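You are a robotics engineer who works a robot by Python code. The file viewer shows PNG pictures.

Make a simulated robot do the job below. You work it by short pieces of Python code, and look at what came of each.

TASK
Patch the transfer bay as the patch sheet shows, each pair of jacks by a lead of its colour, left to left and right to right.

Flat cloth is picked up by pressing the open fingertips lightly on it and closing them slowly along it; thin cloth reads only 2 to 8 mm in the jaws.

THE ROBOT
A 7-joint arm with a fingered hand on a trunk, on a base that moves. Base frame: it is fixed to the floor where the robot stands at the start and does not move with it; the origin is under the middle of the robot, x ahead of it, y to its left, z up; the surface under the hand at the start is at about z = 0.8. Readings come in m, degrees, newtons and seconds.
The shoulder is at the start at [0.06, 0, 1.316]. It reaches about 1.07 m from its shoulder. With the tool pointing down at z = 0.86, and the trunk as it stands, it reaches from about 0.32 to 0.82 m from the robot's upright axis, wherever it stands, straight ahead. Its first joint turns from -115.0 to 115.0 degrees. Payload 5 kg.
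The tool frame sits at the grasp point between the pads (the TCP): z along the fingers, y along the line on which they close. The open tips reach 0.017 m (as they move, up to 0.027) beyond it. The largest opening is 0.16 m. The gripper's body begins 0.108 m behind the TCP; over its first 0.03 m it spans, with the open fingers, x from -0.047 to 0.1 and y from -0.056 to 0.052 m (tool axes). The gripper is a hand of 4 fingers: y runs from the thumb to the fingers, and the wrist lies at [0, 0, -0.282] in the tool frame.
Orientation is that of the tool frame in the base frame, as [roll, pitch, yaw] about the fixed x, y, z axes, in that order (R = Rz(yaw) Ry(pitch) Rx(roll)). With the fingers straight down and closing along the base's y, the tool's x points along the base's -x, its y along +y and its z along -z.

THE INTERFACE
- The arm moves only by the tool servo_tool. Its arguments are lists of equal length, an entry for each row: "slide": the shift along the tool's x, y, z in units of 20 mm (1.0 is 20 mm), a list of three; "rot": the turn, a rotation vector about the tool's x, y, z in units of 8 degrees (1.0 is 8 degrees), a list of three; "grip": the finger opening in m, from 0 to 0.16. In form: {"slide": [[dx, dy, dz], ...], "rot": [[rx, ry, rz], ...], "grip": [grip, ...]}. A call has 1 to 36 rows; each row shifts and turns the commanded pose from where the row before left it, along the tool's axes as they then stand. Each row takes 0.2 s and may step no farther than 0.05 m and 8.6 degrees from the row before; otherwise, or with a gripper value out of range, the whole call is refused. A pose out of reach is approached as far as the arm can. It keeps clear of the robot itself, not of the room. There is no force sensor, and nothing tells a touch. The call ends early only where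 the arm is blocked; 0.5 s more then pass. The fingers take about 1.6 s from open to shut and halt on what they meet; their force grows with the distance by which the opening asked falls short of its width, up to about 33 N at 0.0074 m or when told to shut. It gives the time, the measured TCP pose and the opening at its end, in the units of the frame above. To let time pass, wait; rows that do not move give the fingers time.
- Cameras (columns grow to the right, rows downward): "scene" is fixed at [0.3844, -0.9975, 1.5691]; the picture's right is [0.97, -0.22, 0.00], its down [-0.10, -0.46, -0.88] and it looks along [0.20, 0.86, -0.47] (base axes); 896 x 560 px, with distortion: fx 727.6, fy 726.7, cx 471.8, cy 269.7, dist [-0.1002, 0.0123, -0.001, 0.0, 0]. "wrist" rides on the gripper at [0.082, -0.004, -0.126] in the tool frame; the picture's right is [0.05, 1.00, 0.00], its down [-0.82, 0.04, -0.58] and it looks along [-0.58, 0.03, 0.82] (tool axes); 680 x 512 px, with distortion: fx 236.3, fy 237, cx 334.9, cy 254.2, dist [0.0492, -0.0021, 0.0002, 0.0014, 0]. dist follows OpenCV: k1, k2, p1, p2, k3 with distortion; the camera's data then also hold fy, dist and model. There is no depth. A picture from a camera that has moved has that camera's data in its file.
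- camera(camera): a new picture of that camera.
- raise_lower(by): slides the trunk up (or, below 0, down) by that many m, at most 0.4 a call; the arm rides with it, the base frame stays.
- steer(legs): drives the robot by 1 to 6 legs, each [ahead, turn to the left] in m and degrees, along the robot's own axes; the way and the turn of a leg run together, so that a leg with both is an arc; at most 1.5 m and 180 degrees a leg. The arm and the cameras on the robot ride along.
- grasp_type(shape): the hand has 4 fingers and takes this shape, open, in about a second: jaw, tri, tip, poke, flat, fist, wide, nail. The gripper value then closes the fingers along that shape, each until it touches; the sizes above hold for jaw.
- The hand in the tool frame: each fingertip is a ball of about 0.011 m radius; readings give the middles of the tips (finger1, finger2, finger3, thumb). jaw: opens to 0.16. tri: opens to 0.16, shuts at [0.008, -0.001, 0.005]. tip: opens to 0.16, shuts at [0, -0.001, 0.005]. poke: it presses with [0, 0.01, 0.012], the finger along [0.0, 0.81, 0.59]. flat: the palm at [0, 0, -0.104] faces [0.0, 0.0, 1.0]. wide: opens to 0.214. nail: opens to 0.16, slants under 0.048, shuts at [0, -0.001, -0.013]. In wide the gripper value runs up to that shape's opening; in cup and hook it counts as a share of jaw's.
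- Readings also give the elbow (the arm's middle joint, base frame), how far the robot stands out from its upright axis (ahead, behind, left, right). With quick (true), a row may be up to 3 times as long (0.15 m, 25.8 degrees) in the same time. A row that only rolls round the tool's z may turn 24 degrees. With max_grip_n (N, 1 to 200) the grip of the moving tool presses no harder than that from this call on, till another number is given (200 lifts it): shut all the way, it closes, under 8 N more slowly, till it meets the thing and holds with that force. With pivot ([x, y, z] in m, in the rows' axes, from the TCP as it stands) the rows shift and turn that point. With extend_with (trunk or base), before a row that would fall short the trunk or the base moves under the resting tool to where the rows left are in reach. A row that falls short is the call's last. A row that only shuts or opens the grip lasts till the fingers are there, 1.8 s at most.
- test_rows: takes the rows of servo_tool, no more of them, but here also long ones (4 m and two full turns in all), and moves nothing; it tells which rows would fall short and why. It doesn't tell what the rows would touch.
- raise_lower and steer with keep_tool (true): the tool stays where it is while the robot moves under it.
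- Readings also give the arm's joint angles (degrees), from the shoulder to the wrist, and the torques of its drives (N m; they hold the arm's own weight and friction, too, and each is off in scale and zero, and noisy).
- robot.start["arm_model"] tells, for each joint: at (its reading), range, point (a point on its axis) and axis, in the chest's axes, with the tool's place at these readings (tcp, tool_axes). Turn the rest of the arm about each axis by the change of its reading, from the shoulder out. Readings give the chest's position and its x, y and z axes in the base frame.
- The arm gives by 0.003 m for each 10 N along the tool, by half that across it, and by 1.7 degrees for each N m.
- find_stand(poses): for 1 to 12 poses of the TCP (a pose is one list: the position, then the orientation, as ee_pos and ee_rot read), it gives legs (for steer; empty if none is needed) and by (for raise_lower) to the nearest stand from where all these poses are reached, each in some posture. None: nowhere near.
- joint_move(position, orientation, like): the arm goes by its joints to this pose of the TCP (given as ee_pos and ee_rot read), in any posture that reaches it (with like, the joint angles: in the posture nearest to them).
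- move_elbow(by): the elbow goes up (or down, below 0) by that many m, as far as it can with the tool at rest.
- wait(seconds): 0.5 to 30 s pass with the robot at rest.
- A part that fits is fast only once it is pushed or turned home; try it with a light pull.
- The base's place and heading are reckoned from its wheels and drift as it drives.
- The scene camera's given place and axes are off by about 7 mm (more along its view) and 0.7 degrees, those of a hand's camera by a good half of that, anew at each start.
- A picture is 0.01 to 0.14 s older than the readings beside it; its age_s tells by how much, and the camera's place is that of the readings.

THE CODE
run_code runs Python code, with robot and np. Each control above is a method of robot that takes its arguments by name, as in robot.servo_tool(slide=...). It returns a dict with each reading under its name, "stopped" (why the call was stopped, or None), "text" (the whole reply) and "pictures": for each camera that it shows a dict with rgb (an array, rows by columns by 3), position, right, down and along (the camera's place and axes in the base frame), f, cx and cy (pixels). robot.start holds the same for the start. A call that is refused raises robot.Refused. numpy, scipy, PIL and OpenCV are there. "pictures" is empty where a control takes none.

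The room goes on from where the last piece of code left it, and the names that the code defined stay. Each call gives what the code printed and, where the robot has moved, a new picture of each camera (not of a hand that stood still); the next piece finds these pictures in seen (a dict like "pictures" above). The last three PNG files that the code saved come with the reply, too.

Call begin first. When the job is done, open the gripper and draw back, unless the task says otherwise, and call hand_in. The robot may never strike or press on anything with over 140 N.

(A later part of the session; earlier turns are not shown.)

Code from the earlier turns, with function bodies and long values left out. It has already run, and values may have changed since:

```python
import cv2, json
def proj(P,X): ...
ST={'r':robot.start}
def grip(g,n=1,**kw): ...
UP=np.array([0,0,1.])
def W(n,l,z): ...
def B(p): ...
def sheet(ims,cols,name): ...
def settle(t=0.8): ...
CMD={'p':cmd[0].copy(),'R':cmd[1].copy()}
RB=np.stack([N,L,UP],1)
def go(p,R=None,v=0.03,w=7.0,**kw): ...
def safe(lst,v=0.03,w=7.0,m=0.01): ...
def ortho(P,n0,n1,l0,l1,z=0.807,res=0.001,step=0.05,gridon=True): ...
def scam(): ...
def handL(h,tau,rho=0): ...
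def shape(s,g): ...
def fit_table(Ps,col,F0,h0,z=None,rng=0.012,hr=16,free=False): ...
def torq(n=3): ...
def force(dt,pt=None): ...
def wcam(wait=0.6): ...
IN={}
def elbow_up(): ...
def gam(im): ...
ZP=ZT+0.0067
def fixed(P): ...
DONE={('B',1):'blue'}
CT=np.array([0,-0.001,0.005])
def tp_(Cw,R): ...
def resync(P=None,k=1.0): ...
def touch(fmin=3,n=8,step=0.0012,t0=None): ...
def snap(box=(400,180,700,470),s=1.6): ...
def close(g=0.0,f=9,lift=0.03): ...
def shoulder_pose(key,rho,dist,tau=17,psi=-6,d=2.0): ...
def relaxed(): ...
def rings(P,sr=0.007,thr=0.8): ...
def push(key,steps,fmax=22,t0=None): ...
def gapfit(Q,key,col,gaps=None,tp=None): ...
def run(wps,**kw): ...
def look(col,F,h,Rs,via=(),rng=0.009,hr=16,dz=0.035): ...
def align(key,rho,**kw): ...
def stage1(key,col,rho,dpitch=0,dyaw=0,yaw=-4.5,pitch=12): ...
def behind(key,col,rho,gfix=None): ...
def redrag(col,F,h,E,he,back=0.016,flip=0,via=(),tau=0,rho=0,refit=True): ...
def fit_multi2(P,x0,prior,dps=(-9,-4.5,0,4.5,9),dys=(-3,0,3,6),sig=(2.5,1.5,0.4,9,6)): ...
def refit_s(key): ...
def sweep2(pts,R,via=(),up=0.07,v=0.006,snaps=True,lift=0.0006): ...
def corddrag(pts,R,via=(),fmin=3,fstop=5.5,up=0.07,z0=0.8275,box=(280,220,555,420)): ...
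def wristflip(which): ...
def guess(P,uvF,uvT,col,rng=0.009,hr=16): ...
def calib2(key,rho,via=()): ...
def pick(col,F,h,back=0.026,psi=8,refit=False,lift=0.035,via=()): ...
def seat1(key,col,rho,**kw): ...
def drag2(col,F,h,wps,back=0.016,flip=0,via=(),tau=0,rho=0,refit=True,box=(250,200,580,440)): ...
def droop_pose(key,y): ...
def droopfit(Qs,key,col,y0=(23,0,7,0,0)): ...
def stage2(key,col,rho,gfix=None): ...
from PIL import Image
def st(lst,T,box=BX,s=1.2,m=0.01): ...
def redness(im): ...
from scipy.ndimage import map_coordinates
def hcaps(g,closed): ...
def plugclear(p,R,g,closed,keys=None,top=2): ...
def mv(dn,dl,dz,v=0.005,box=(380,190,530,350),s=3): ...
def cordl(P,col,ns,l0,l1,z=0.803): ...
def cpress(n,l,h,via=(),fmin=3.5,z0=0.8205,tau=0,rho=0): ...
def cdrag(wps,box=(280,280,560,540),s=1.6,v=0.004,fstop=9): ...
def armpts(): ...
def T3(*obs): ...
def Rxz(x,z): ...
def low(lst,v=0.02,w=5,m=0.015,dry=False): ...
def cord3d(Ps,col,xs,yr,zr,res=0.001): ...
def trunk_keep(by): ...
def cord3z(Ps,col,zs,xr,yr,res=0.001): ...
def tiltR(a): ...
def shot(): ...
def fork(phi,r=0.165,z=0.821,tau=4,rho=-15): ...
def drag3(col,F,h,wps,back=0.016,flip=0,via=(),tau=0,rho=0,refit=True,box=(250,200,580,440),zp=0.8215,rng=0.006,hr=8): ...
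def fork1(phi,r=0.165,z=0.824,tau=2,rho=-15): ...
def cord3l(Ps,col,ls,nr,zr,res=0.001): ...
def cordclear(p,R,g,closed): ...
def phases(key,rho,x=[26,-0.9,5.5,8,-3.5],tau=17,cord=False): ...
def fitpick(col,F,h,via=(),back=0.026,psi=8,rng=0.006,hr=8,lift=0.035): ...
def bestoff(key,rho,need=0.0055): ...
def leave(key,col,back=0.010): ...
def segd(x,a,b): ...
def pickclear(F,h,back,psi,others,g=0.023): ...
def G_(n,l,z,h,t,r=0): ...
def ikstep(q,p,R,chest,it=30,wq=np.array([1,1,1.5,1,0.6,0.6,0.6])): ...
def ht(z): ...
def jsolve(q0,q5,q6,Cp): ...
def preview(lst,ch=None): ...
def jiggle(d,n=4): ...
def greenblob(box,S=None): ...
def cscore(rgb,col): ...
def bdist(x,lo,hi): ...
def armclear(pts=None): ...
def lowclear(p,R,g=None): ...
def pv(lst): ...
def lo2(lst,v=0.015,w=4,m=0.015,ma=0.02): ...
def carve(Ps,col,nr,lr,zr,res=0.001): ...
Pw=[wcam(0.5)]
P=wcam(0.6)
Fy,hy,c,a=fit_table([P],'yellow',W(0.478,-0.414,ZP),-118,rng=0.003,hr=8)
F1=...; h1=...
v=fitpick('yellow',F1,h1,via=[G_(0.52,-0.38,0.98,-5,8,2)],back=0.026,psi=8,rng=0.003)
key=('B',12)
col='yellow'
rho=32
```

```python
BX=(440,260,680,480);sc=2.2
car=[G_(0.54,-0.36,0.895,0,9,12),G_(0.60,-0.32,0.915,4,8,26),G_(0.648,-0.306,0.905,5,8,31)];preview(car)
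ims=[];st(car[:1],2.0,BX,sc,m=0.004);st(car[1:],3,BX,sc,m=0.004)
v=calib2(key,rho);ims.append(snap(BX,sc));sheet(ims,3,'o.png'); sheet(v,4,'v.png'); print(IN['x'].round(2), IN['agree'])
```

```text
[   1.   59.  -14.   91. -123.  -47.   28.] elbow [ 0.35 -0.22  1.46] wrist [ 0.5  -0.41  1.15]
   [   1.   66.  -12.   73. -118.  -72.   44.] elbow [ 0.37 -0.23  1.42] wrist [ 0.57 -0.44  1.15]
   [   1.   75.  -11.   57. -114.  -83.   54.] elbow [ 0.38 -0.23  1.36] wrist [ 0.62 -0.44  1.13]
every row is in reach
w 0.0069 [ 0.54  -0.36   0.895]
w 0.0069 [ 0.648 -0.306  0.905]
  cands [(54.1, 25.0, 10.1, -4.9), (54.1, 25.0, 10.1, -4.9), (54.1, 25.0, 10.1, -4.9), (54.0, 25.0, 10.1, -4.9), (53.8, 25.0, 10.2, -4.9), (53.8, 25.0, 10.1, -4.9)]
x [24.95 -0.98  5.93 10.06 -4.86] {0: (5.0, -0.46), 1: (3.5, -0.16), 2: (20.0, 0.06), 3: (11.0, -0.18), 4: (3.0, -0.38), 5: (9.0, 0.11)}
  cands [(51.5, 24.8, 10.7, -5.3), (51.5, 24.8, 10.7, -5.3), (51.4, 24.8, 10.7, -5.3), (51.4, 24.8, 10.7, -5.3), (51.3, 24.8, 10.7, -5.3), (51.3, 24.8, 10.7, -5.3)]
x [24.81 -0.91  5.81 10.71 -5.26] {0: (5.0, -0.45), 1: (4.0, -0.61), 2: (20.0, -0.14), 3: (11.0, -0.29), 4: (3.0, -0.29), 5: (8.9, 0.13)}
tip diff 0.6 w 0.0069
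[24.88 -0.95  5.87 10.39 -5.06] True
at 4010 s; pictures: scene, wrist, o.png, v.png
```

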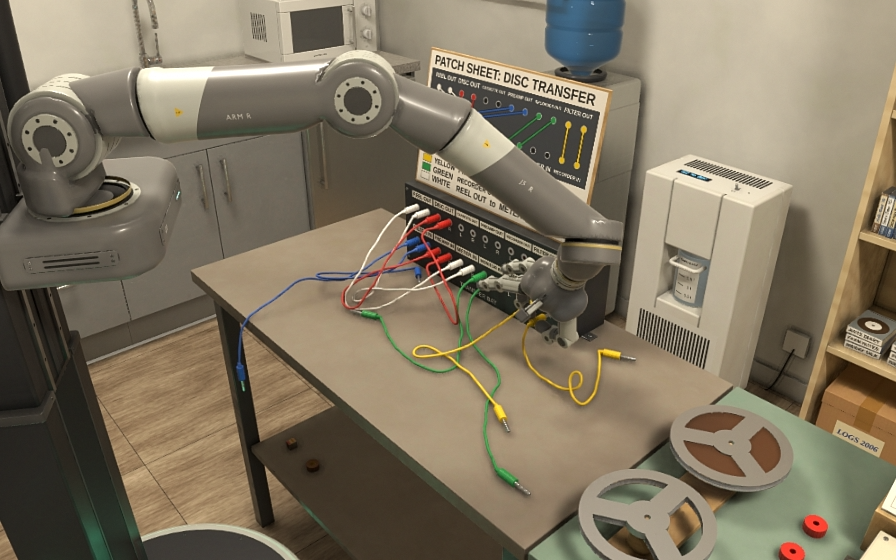

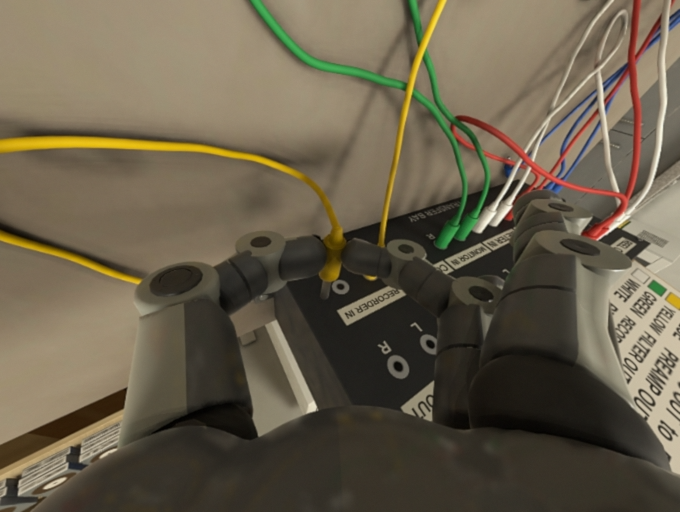

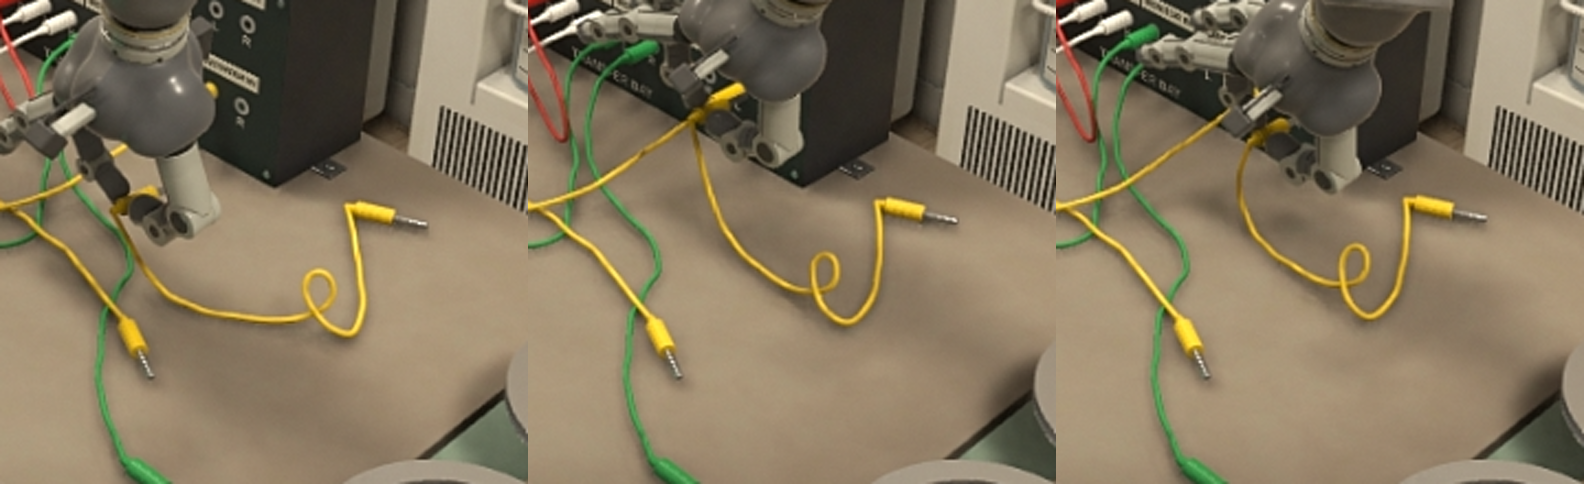

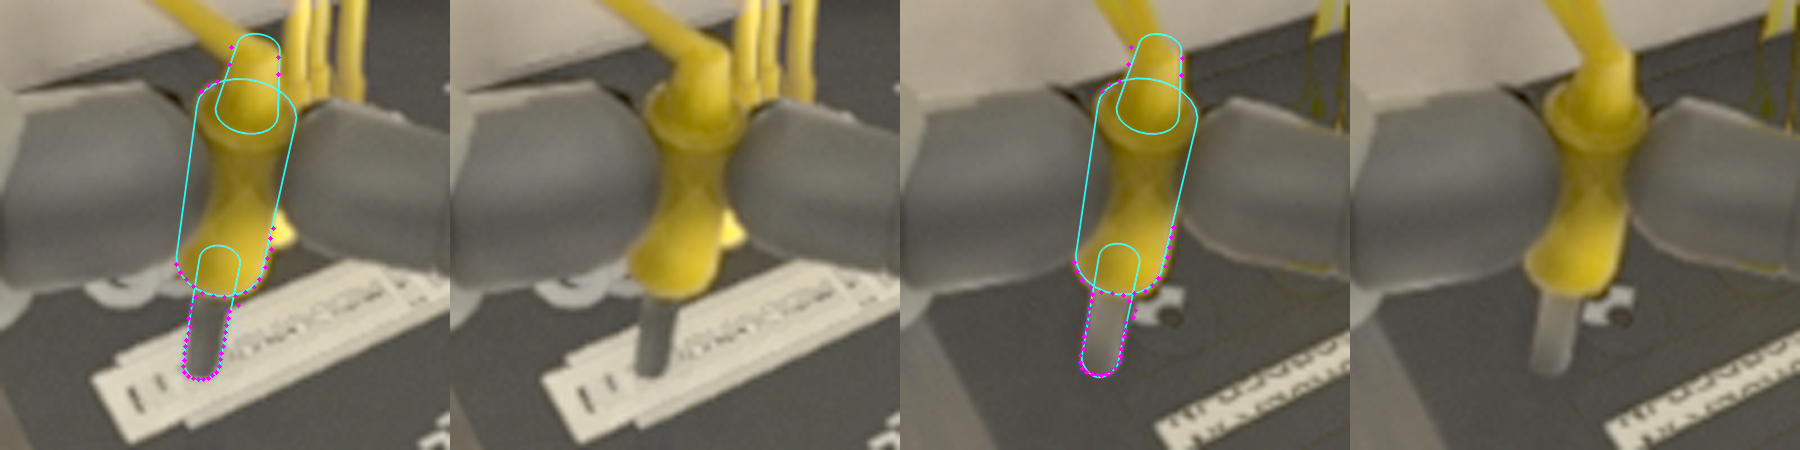

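```python
dp,dy=bestoff(key,rho)
ok,v=seat1(key,col,rho,dpitch=dp,dyaw=dy,yaw=-4.5,pitch=8); print(ok); sheet(v,4,'v.png')
```

```text
offsets (np.float64(0.0), np.float64(0.0), 14.1)
  rings T11  corr [-0.11  0.17 -0.62] rms 0.0
  x [24.88 -0.95  5.87 10.39 -5.06] tip-hole [-13.1    1.25   0.24] axis deg [0.1 0.2] 
no rings
  x [24.88 -0.95  5.87 10.39 -5.06] tip-hole [-1.7  -0.52  0.43] axis deg [0.  0.1] 
no rings
  x [24.88 -0.95  5.87 10.39 -5.06] tip-hole [-1.97 -0.6   0.47] axis deg [ 0.  -0.1] 
no rings
  x [24.88 -0.95  5.87 10.39 -5.06] tip-hole [-2.76  0.34  0.14] axis deg [ 0.  -0.3] 
no rings
  x [24.88 -0.95  5.87 10.39 -5.06] tip-hole [ 0.9   0.69 -0.64] axis deg [ 0.  -0.3] 
force [-0.3 -0.2 -0.1] 0.0069 clear [(19.0, 's3/bay'), (25.6, 'box/bay')]
  rings T12  corr [-0.1   0.21 -0.66] rms 0.0
  x [24.88 -0.95  5.87 10.39 -5.06] tip-hole [ 5.69  1.35 -1.07] axis deg [-0.  -0.2] 
force [ 0.3 -0.4 -0.7] 0.0069 clear [(14.2, 's3/bay'), (20.8, 'box/bay')]
  rings T12  corr [-0.7   1.09 -0.64] rms 0.01
  x [24.88 -0.95  5.87 10.39 -5.06] tip-hole [ 6.72  1.17 -1.17] axis deg [-0.  -0.3] 
force [-0.1 -0.4 -0.4] 0.0069 clear [(13.1, 's3/bay'), (19.7, 'box/bay')]
  rings T12  corr [-0.29  0.55 -0.49] rms 0.01
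  x [24.88 -0.95  5.87 10.39 -5.06] tip-hole [ 9.06  0.19 -0.36] axis deg [ 0.1 -0.2] 
force [-0.4 -0.3 -0. ] 0.0066 clear [(10.9, 's3/bay'), (17.9, 'box/bay')]
  rings T12  corr [-0.95  1.26 -0.55] rms 0.01
  x [24.88 -0.95  5.87 10.39 -5.06] tip-hole [11.71  0.05 -1.  ] axis deg [-0.  -0.3] 
force [-1.6 -0.1 -1.2] 0.0046 clear [(8.0, 's3/bay'), (15.4, 's3k/bay')]
  rings T12  corr [-0.56  0.89 -0.73] rms 0.01
  x [24.88 -0.95  5.87 10.39 -5.06] tip-hole [11.67 -0.61 -1.43] axis deg [-0.  -0.3] 
force [-6.  -0.4 -0.3] 0.0045 clear [(8.1, 's3/bay'), (15.6, 's3k/bay')]
STOP force
  rings T12 B9  corr [-0.18  1.34 -1.07] rms 0.02
  x [24.88 -0.95  5.87 10.39 -5.06] tip-hole [14.12 -0.28 -1.38] axis deg [-0.  -0.3] 
force [-6.6 -0.3  0.1] 0.0044 clear [(5.7, 's3/bay'), (13.1, 's3k/bay')]
STOP force
  rings T12 B9  corr [-0.18  1.34 -1.07] rms 0.02
gap 19.5
refit [20.2 -1.5  4.4 10.3 -3.2] 20.7 depth 9.5
  rings T12  corr [-0.09  0.2   0.06] rms 0.0
gapfit 20.0
True
at 4040 s; pictures: scene, wrist, v.png
```

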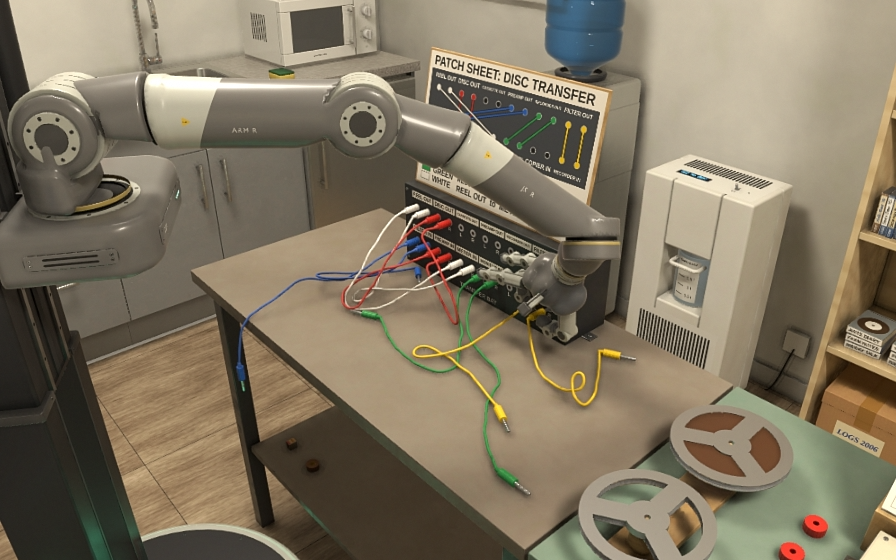

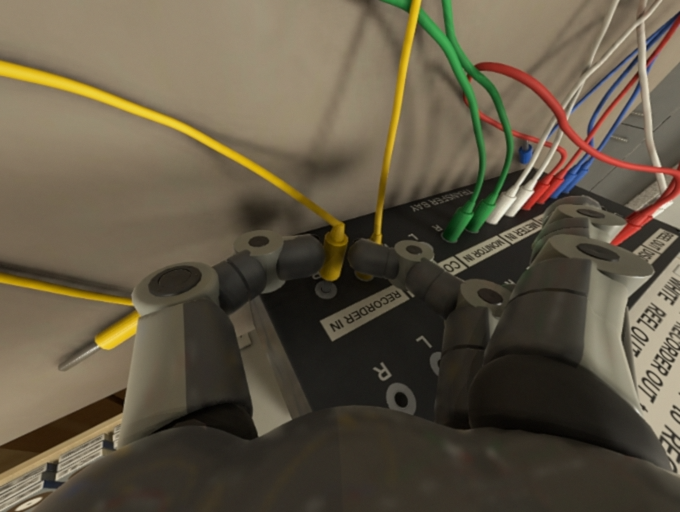

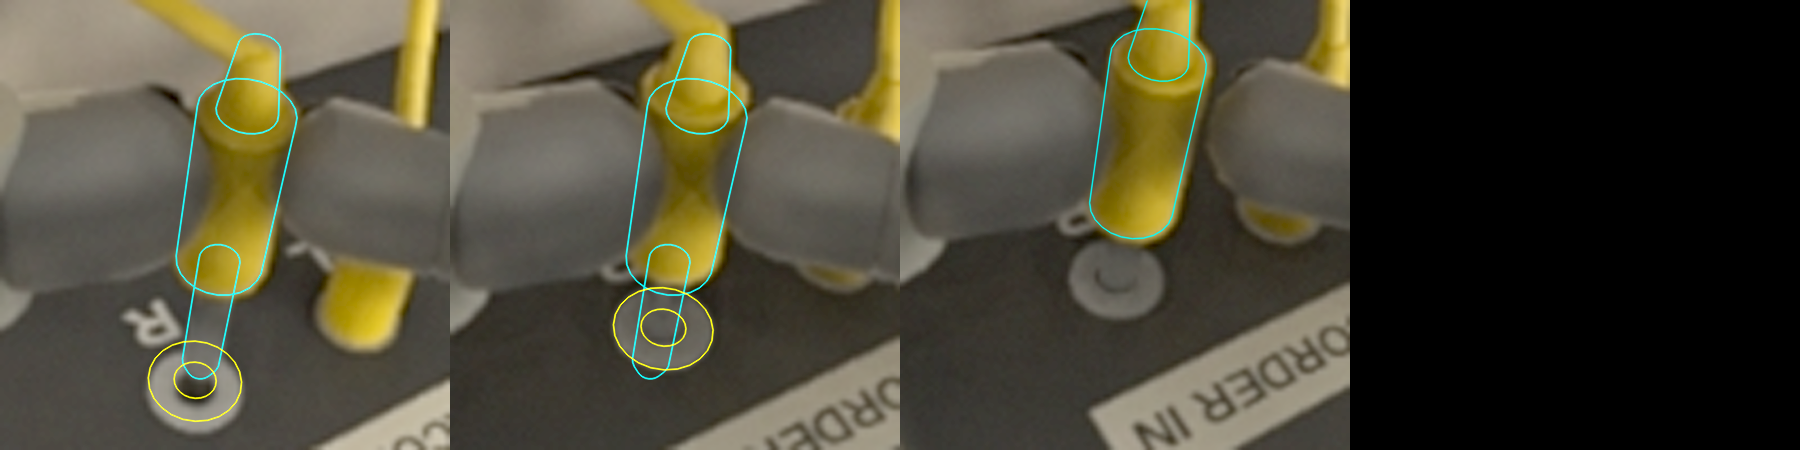

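```python
ok,v=stage2(key,col,rho,gfix=19.0); print(ok, DONE.get(key)); sheet(v,4,'v.png')
```

```text
rings T12  corr [-0.12  0.25 -0.02] rms 0.0
  rings T11 T12  corr [-0.55 -0.09 -0.11] rms 0.15
gap 17.0 off [0.4943 0.6522 0.8759]
  rings T11 T12  corr [-1.49  0.1   0.11] rms 0.09
pinch [-61.5  -0.8   1.2] 0.0004
  pinch [-58.6  -0.6   1.5] f [-1.1 -0.1 -0. ] w 0.0004 clr [(24, 's3/bay')] 2
  pinch [-54.6  -0.4   0.3] f [-1.4  0.1  0.3] w 0.0004 clr [(20, 's3/bay')] 1
  pinch [-52.9  -0.8   0.2] f [-4.   0.7 -0.5] w 0.0005 clr [(18, 's3/bay')] 1
  pinch [-52.1  -1.4  -0.1] f [-7.4  1.1  0.1] w 0.0005 clr [(17, 's3/bay')] 2
  pinch [-50.9  -1.3  -0.2] f [-11.3   1.7  -0. ] w 0.0007 clr [(16, 's3/bay')] 2
  pinch [-48.   -1.7  -0.4] f [-12.8   2.8   0.9] w 0.0009 clr [(13, 's3/bay')] 2
  pinch [-44.2  -1.6  -0.3] f [-10.9   3.1   0.3] w 0.0008 clr [(9, 's3/bay')] 2
  pinch [-43.9  -1.7  -0.3] f [-13.2   3.9   1.3] w 0.0008 clr [(9, 's3/bay')] 2
  pinch [-43.6  -1.8  -0.5] f [-16.3   4.7   1.9] w 0.0009 clr [(9, 's3/bay')] 2
  pinch [-40.4  -1.4  -0.6] f [-13.1   2.2   0.6] w 0.001 clr [(5, 's3/bay')] 2
  pinch [-40.3  -1.4  -0.7] f [-16.7   2.2   1.5] w 0.0011 clr [(5, 's3/bay')] 2
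  rings T7 T8 T9 B9 B10  corr [-0.84  0.53 -0.23] rms 0.03
gap wrist 1.0 scene 1.0
True yellow
at 4074 s; pictures: scene, wrist, v.png
```

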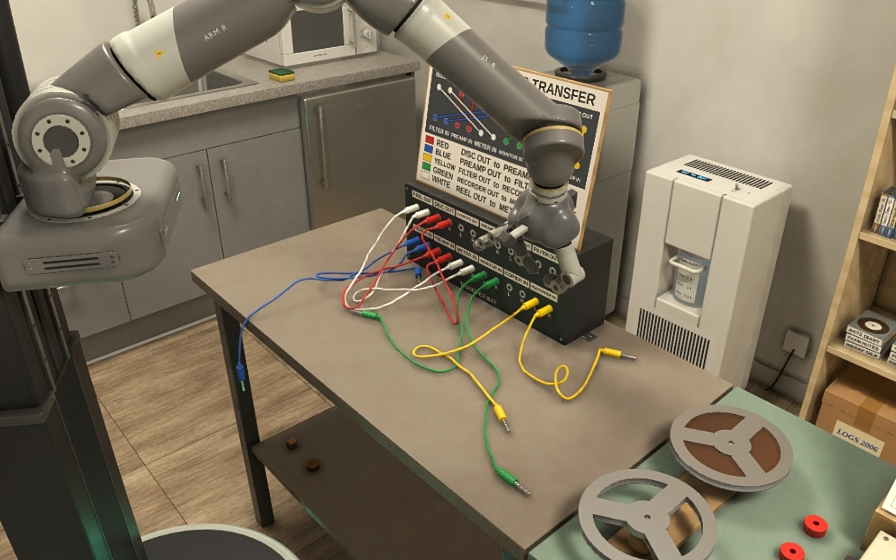

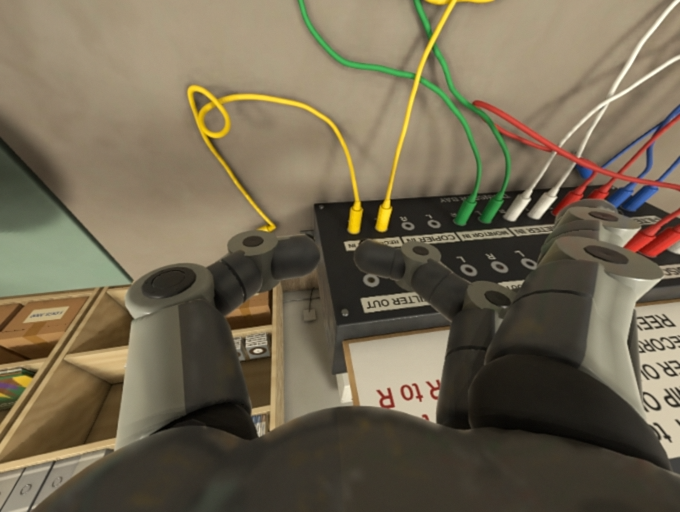

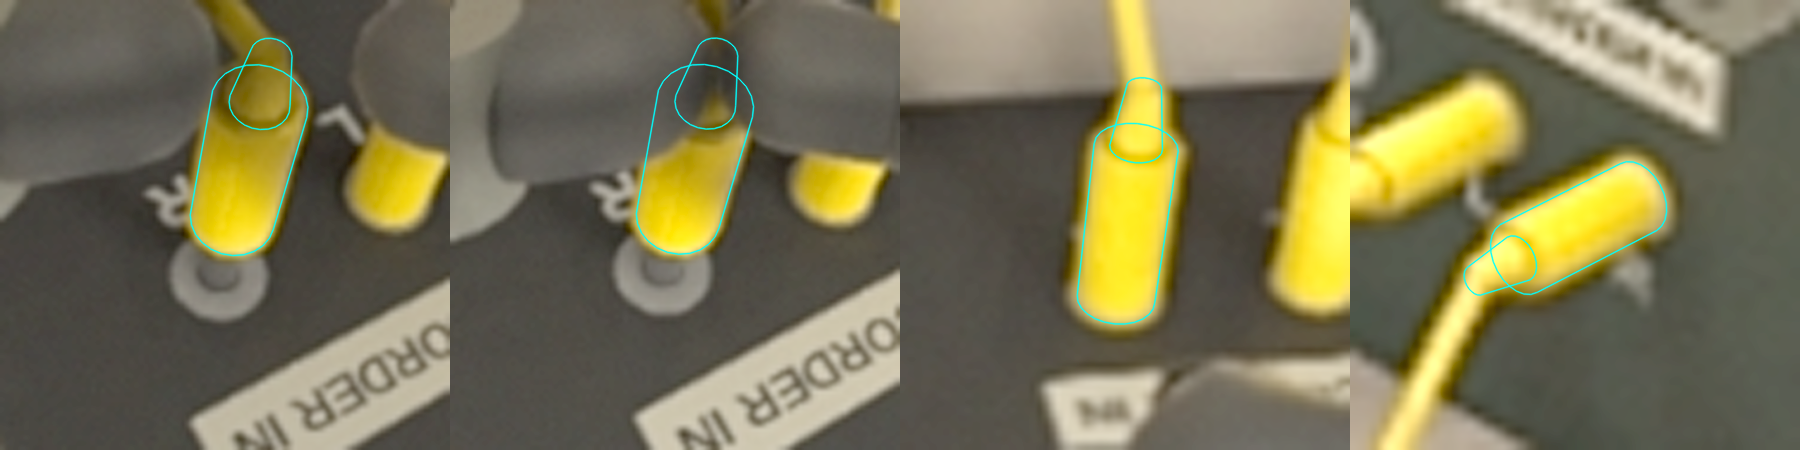

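```python
SKIP=set()
lst=[G_(0.55,-0.28,1.07,3,3,8),G_(0.48,0.0,1.07,0,0),G_(0.52,0.16,1.0,0,0)];preview(lst);safe(lst,v=0.035)
Pb=[wcam(0.6)];resync(Pb[-1])
safe([G_(0.58,0.26,0.95,-35,15)],v=0.025);Pb.append(wcam(0.6));resync(Pb[-1])
safe([G_(0.42,0.20,0.95,-10,0)],v=0.025);Pb.append(wcam(0.6));resync(Pb[-1])
sheet([P_['rgb'] for P_ in Pb[:2]],2,'v.png');sheet([ortho(P_,0.28,0.78,-0.08,0.30,res=0.0007) for P_ in Pb],3,'o.png')
```

```text
[ -12.   37.  -17.   99. -140.  -58.   55.] elbow [ 0.3  -0.12  1.58] wrist [ 0.54 -0.32  1.34]
   [ -45.   22.  -12.  125. -162.  -40.   98.] elbow [0.23 0.01 1.64] wrist [0.48 0.   1.34]
   [ -59.   37.   -8.  111. -161.  -37.  114.] elbow [0.29 0.09 1.58] wrist [0.52 0.16 1.27]
every row is in reach
at 4084 s; pictures: scene, wrist, v.png, o.png
```

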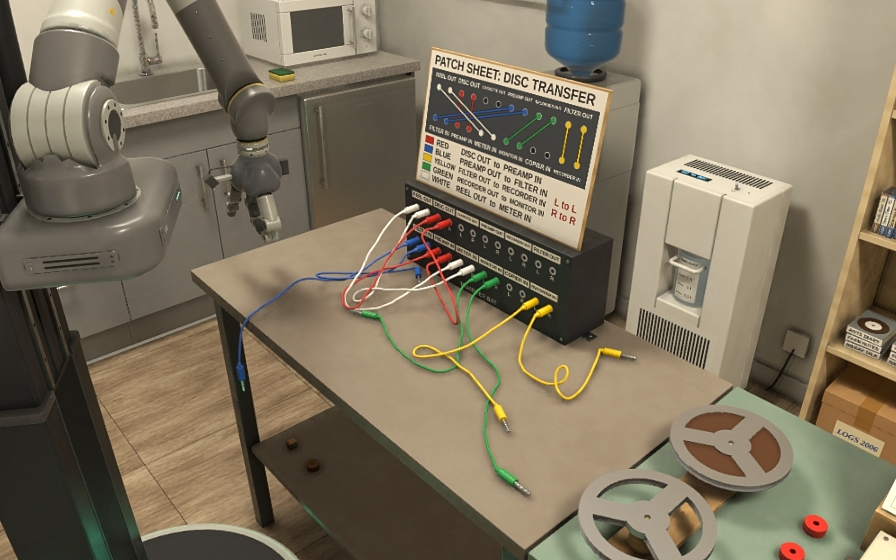

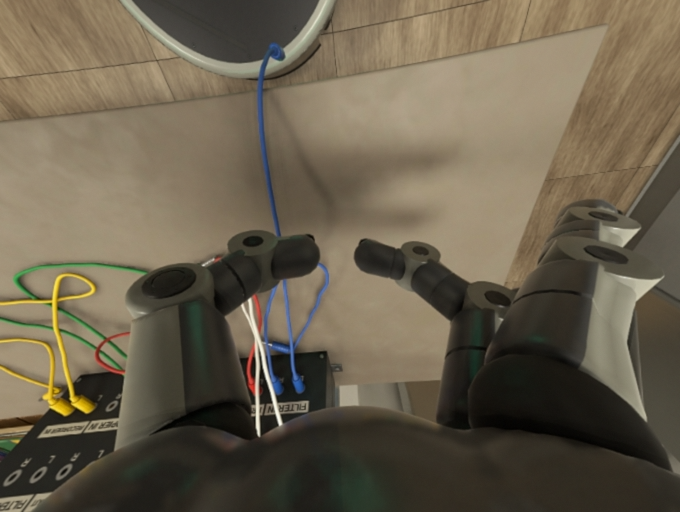

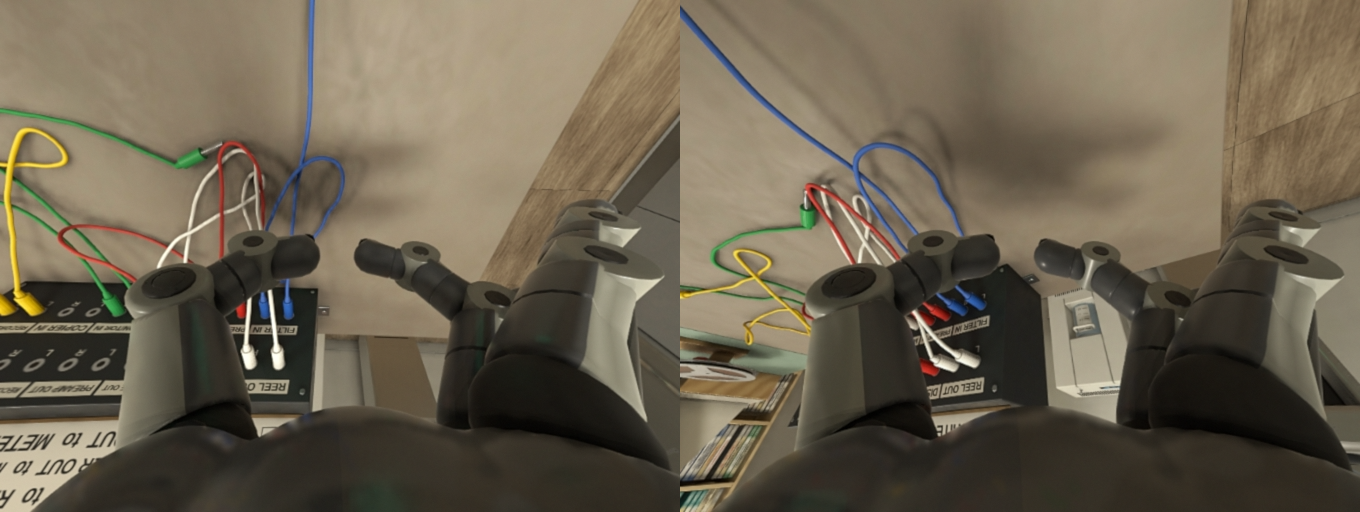

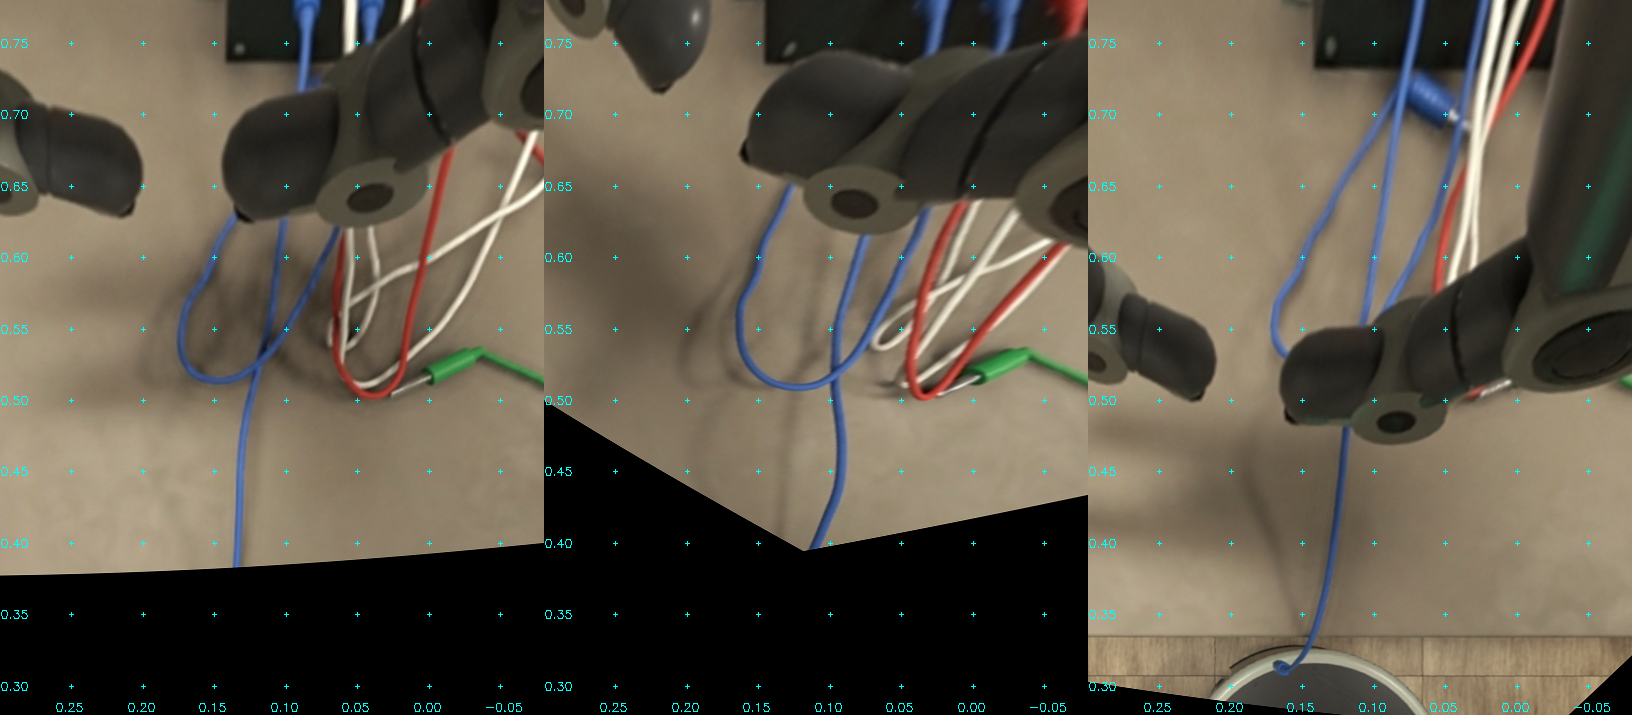

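```python
def cord3n(Ps,col,ns,lr,zr,res=0.001):
    out=[];SCs=[cv2.GaussianBlur(np.clip(cscore(P_['rgb'],col),0,1).astype(np.float32),(0,0),0.7) for P_ in Ps]
    for n in ns:
        A,Z=np.meshgrid(np.arange(*lr,res),np.arange(*zr,res));X=np.c_[np.full(A.size,n),A.ravel(),Z.ravel()]@RB.T;s_=np.ones(len(X))
        for P_,sc_ in zip(Ps,SCs):
            uv=proj(P_,X);s_*=map_coordinates(sc_,[uv[:,1],uv[:,0]],order=1)+0.15
        i=np.argmax(s_);out.append(np.r_[B(X[i]),s_[i]**(1/len(Ps))])
    return np.array(out).round(3)
S=scam()
print(cord3n([Pb[0],Pb[1],S],'blue',[0.52,0.53,0.545,0.56,0.58,0.60,0.62],(0.135,0.2),(0.8,0.86)))
print(cord3n([Pb[0],Pb[1],Pb[2],S],'blue',[0.32,0.34,0.36,0.38,0.40,0.43,0.46,0.49],(0.09,0.2),(0.8,0.88)))
print(cord3n([Pb[0],Pb[1],Pb[2]],'blue',[0.56,0.58,0.60],(0.095,0.135),(0.8,0.88)))
```

```text
[[0.52  0.169 0.827 0.807]
 [0.53  0.172 0.825 0.669]
 [0.545 0.172 0.82  0.655]
 [0.56  0.169 0.816 0.612]
 [0.58  0.159 0.813 0.661]
 [0.6   0.151 0.809 0.706]
 [0.62  0.142 0.806 0.517]]
[[0.32  0.175 0.873 0.25 ]
 [0.34  0.142 0.809 0.337]
 [0.36  0.139 0.819 0.323]
 [0.38  0.137 0.826 0.331]
 [0.4   0.136 0.832 0.532]
 [0.43  0.135 0.843 0.82 ]
 [0.46  0.135 0.851 0.47 ]
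 [0.49  0.13  0.844 0.507]]
[[0.56  0.112 0.829 0.834]
 [0.58  0.11  0.833 0.777]
 [0.6   0.107 0.836 0.581]]
at 4084 s; pictures: none, as the robot has not moved
```

```python
safe([G_(0.44,0.10,1.07,0,0)]);wristflip('pos');shape('tip',0.002);elbow_up();resync()
def TP(n,l,z,h,t=0,r=0): return tp_(W(n,l,z),handL(h,t,r))
lst=[TP(0.50,0.10,1.06,-45,5),TP(0.56,0.16,0.95,-90,12),TP(0.562,0.141,0.875,-90,12)]
preview(lst+[TP(0.562,0.141,0.813,-90,12),TP(0.58,0.34,0.813,-90,12)])
safe(lst,v=0.03);P=wcam(0.6);resync(P,0.9)
im=P['rgb'].copy();p_,R_=TP(0.562,0.141,0.813,-90,12)
for c in ((0,0.012,0.006),(0,-0.014,0.004)): cv2.circle(im,tuple(int(x) for x in proj(P,p_+R_@np.array(c))[0]),3,(255,0,255),-1)
sheet([cv2.resize(gam(im)[100:350,200:480],None,fx=3,fy=3,interpolation=cv2.INTER_CUBIC)],1,'v.png')
```

```text
t 4096.1 p [0.4974, 0.0748, 1.0809] [-179.8, 0.0, -150.2] g 0.0188 q [0.7, 20.5, 12.1, 121.7, -18.7, 44.6, -115.2]
   [-34.  24.  17. 120. -30.  42. -21.] elbow [ 0.24 -0.    1.63] wrist [0.48 0.12 1.35]
   [-46.  48.  12.  98. -43.  51.  35.] elbow [0.35 0.07 1.53] wrist [0.56 0.22 1.23]
   [-45.  56.  11.  96. -46.  44.  40.] elbow [0.38 0.07 1.48] wrist [0.56 0.2  1.16]
   [-46.  64.  10.  92. -48.  40.  44.] elbow [0.4  0.08 1.43] wrist [0.56 0.2  1.09]
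   [-62.  77.  13.  61. -46.  63.  38.] elbow [0.37 0.18 1.35] wrist [0.58 0.4  1.09]
every row is in reach
at 4109 s; pictures: scene, wrist, v.png
```

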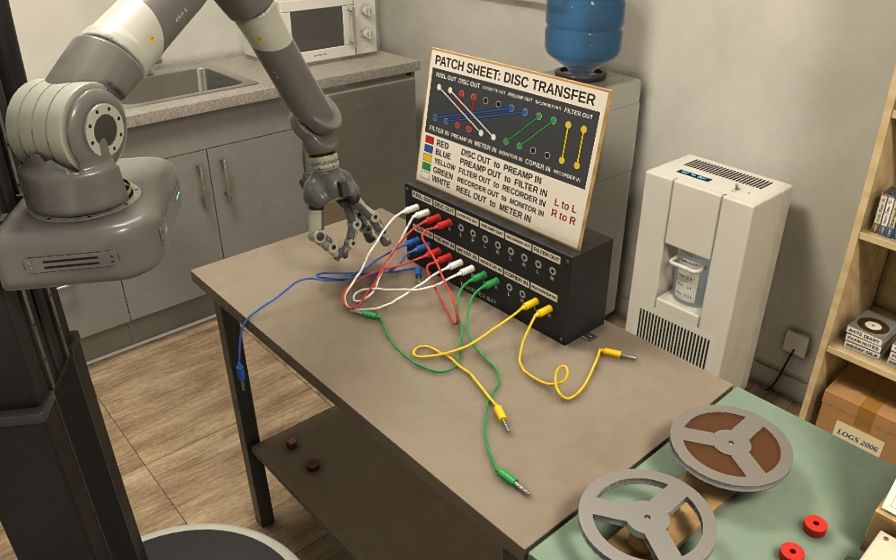

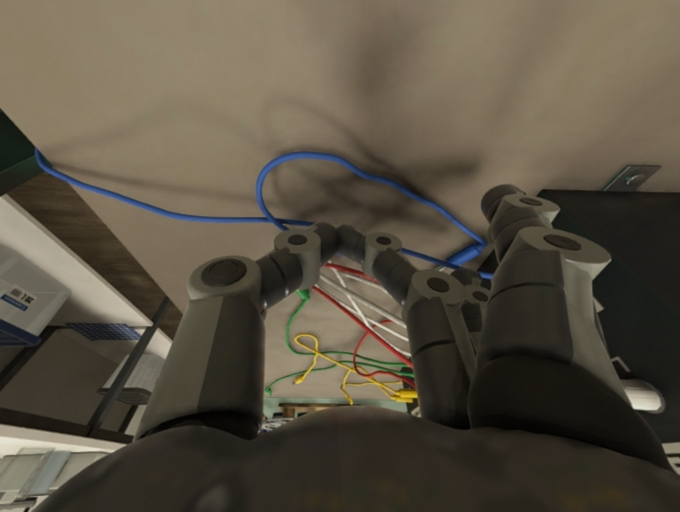

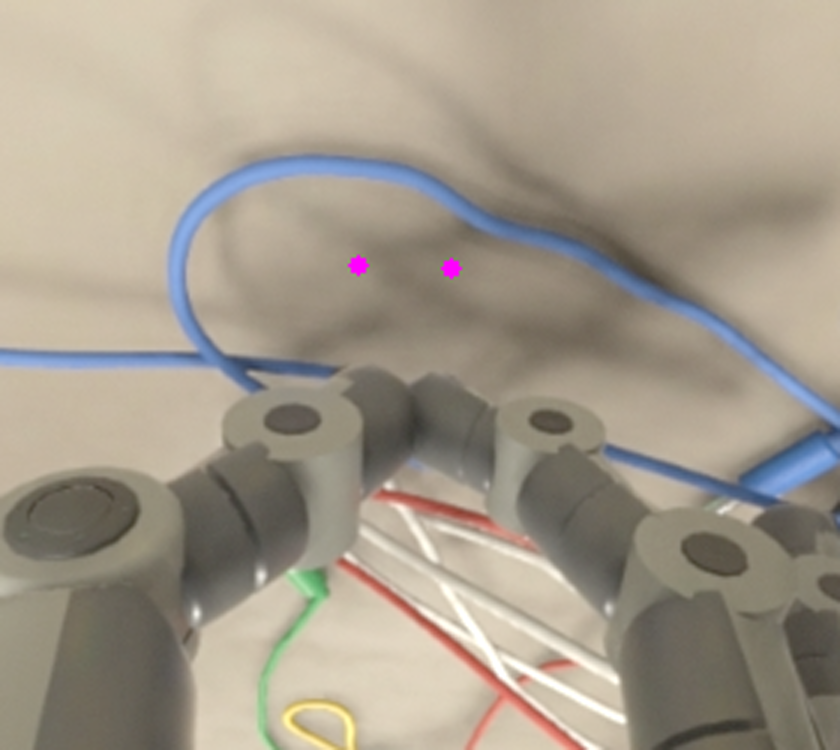

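```python
go(*TP(0.562,0.142,0.83,-90,12),v=0.008);P=wcam(0.5);resync(P,0.7);t0=torq(2)
go(*TP(0.562,0.142,0.816,-90,12),v=0.004);print(touch(2.0,5,t0=t0));go(CMD['p']+UP*0.0018);zc=(CMD['p']+CMD['R']@CT)[2];print(zc)
BX=(250,200,460,320);sc=2.8;ims=[]
for n,l in ((0.562,0.19),(0.565,0.24),(0.57,0.29),(0.58,0.34)):
    go(*TP(n,l,zc,-90,12),v=0.007);ims.append(snap(BX,sc));print(force(torq(1)-t0,CMD['p']).round(1))
sheet(ims,2,'v.png')
```

```text
z 0.8197 0.8207 [ 0.  -0.1  0.3]
  z 0.8185 0.8203 [-0.5 -0.3  2.7]
True
0.8154
[ 0.2 -0.4 -0.4]
[ 0.5 -1.  -1.9]
[-0.1 -2.4 -4.1]
[ 1.4 -4.5 -5.4]
at 4128 s; pictures: scene, wrist, v.png
```

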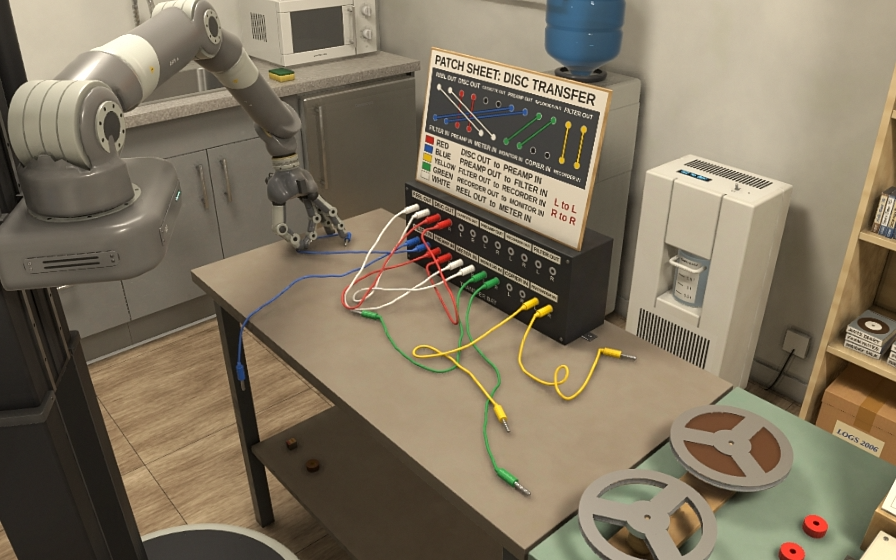

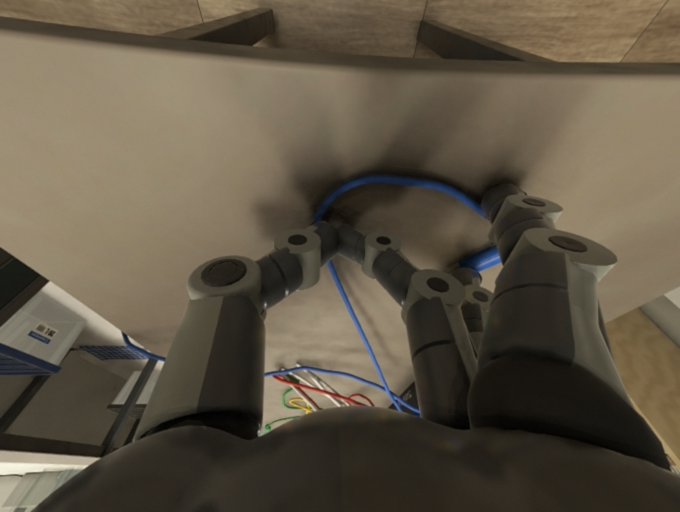

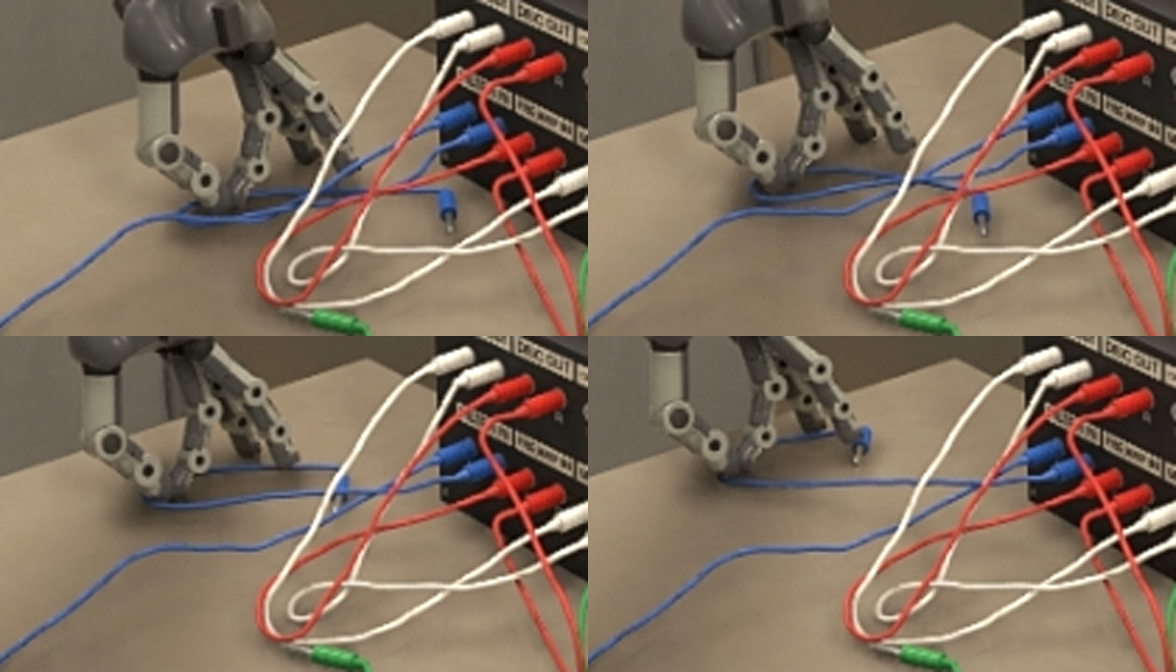

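```python
go(*TP(0.582,0.33,zc+0.004,-90,12),v=0.005);go(*TP(0.582,0.33,0.87,-90,8),v=0.01)
safe([TP(0.60,0.30,0.95,-70,0)],v=0.02);Pb=[wcam(0.6)];resync(Pb[-1])
safe([TP(0.47,0.22,0.95,-25,0)],v=0.025);Pb.append(wcam(0.6));resync(Pb[-1])
sheet([ortho(P_,0.30,0.80,-0.02,0.46,res=0.0007) for P_ in Pb],2,'o.png')
S=scam();print(cord3n([Pb[0],Pb[1],S],'blue',[0.36,0.38,0.40,0.43,0.46,0.49,0.52],(0.09,0.24),(0.8,0.88)))
```

```text
[[0.36  0.138 0.818 0.715]
 [0.38  0.136 0.826 0.718]
 [0.4   0.135 0.833 0.695]
 [0.43  0.134 0.846 0.715]
 [0.46  0.132 0.854 0.693]
 [0.49  0.128 0.852 0.456]
 [0.52  0.155 0.833 0.27 ]]
at 4135 s; pictures: scene, wrist, o.png
```

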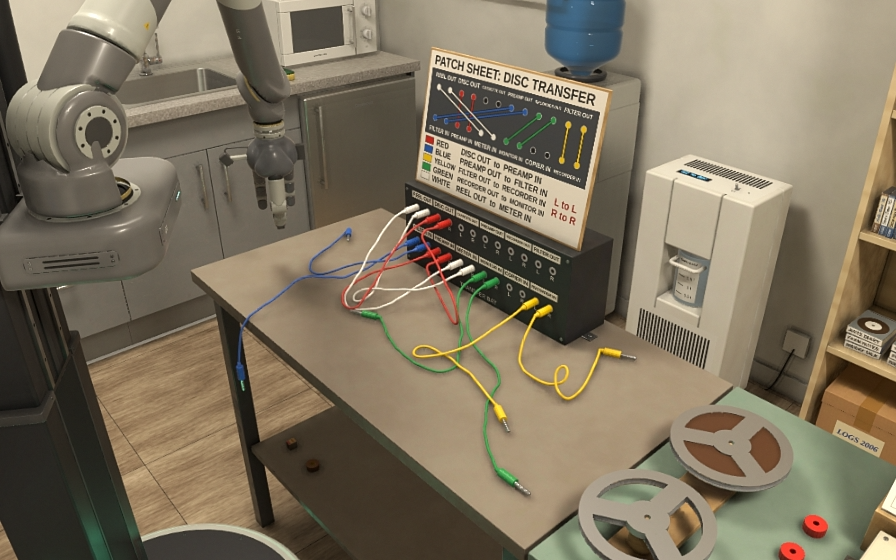

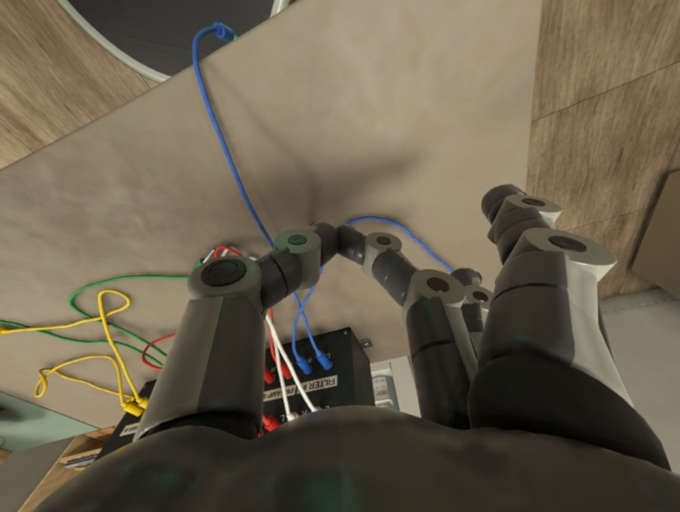

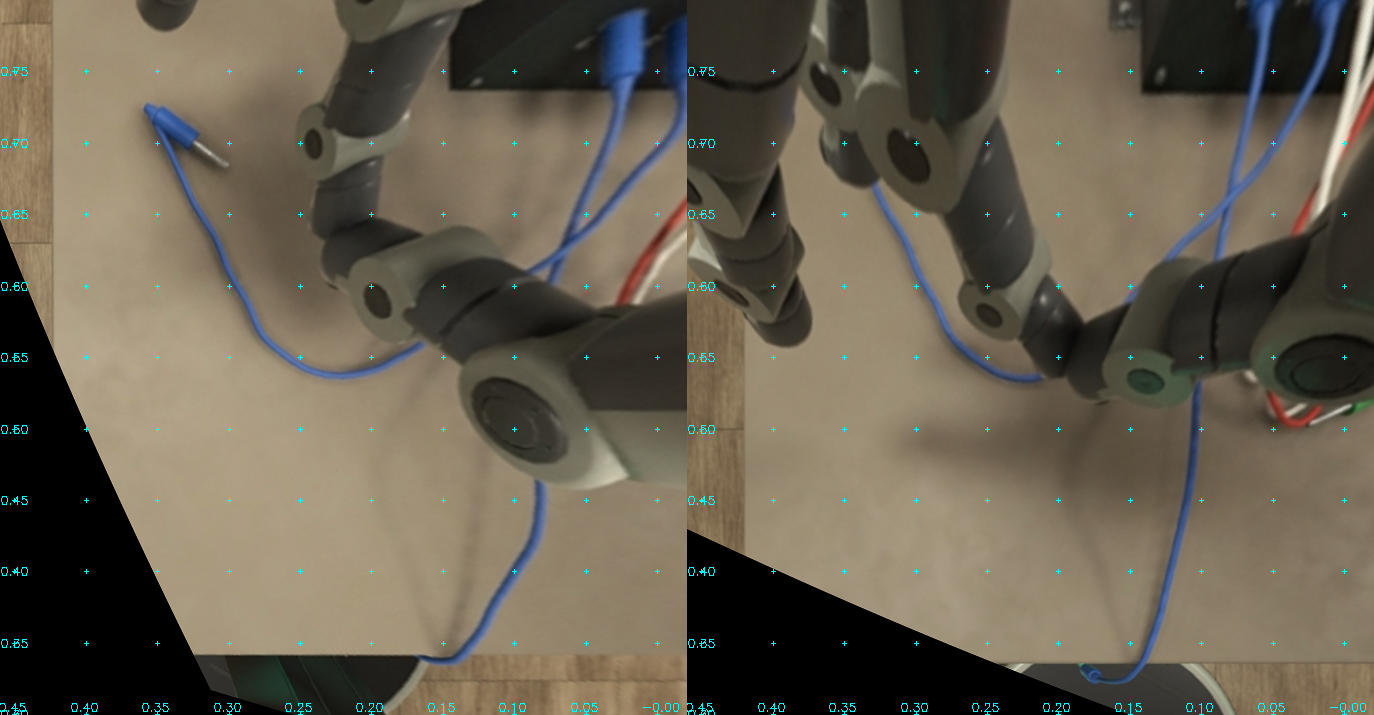

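```python
grip(0.045,max_grip_n=200)
ring=[TP(0.36,0.16,0.86,-5,-5),TP(0.305,0.19,0.87,-10,-12),TP(0.31,0.20,1.01,-10,-12),TP(0.37,0.10,1.03,0,-6),TP(0.39,-0.05,1.02,15,-3),TP(0.41,-0.18,0.98,25,0),TP(0.45,-0.09,0.83,25,0)]
preview([TP(0.425,0.134,0.88,0),TP(0.425,0.134,0.819,0)]+ring)
safe([TP(0.425,0.134,0.88,0)],v=0.02);P=wcam(0.5);resync(P,0.9);go(*TP(0.425,0.134,0.819,0),v=0.008);Pw=[wcam(0.5)]
grip(0.0,max_grip_n=15);settle(0.5);Pw.append(wcam(0));print(ST['r']['grip_width']);sheet([gam(P_['rgb']) for P_ in Pw],2,'v.png')
```

```text
[-44.  45.  10. 125. -37.  14. -39.] elbow [0.34 0.05 1.54] wrist [0.43 0.13 1.17]
   [-49.  54.   5. 121. -41.   7. -31.] elbow [0.37 0.08 1.49] wrist [0.42 0.13 1.11]
   [-49.  48.  11. 128. -33.  12. -31.] elbow [0.34 0.08 1.53] wrist [0.38 0.16 1.15]
   [-47.  48.  17. 129. -24.  17. -35.] elbow [0.34 0.07 1.53] wrist [0.36 0.18 1.15]
   [-42.  26.  24. 132. -13.  37. -51.] elbow [0.24 0.03 1.63] wrist [0.37 0.19 1.29]
   [-31.  20.  21. 135. -19.  37. -70.] elbow [ 0.22 -0.01  1.65] wrist [0.4  0.1  1.32]
   [ -12.   20.   16.  138.  -22.   31. -103.] elbow [ 0.21 -0.07  1.65] wrist [ 0.4  -0.05  1.31]
   [   5.   28.   13.  132.  -23.   24. -128.] elbow [ 0.24 -0.15  1.62] wrist [ 0.41 -0.18  1.27]
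   [-17.  52.   4. 123. -35.   7. -94.] elbow [ 0.37 -0.1   1.5 ] wrist [ 0.45 -0.09  1.12]
every row is in reach
0.0
at 4144 s; pictures: scene, wrist, v.png
```

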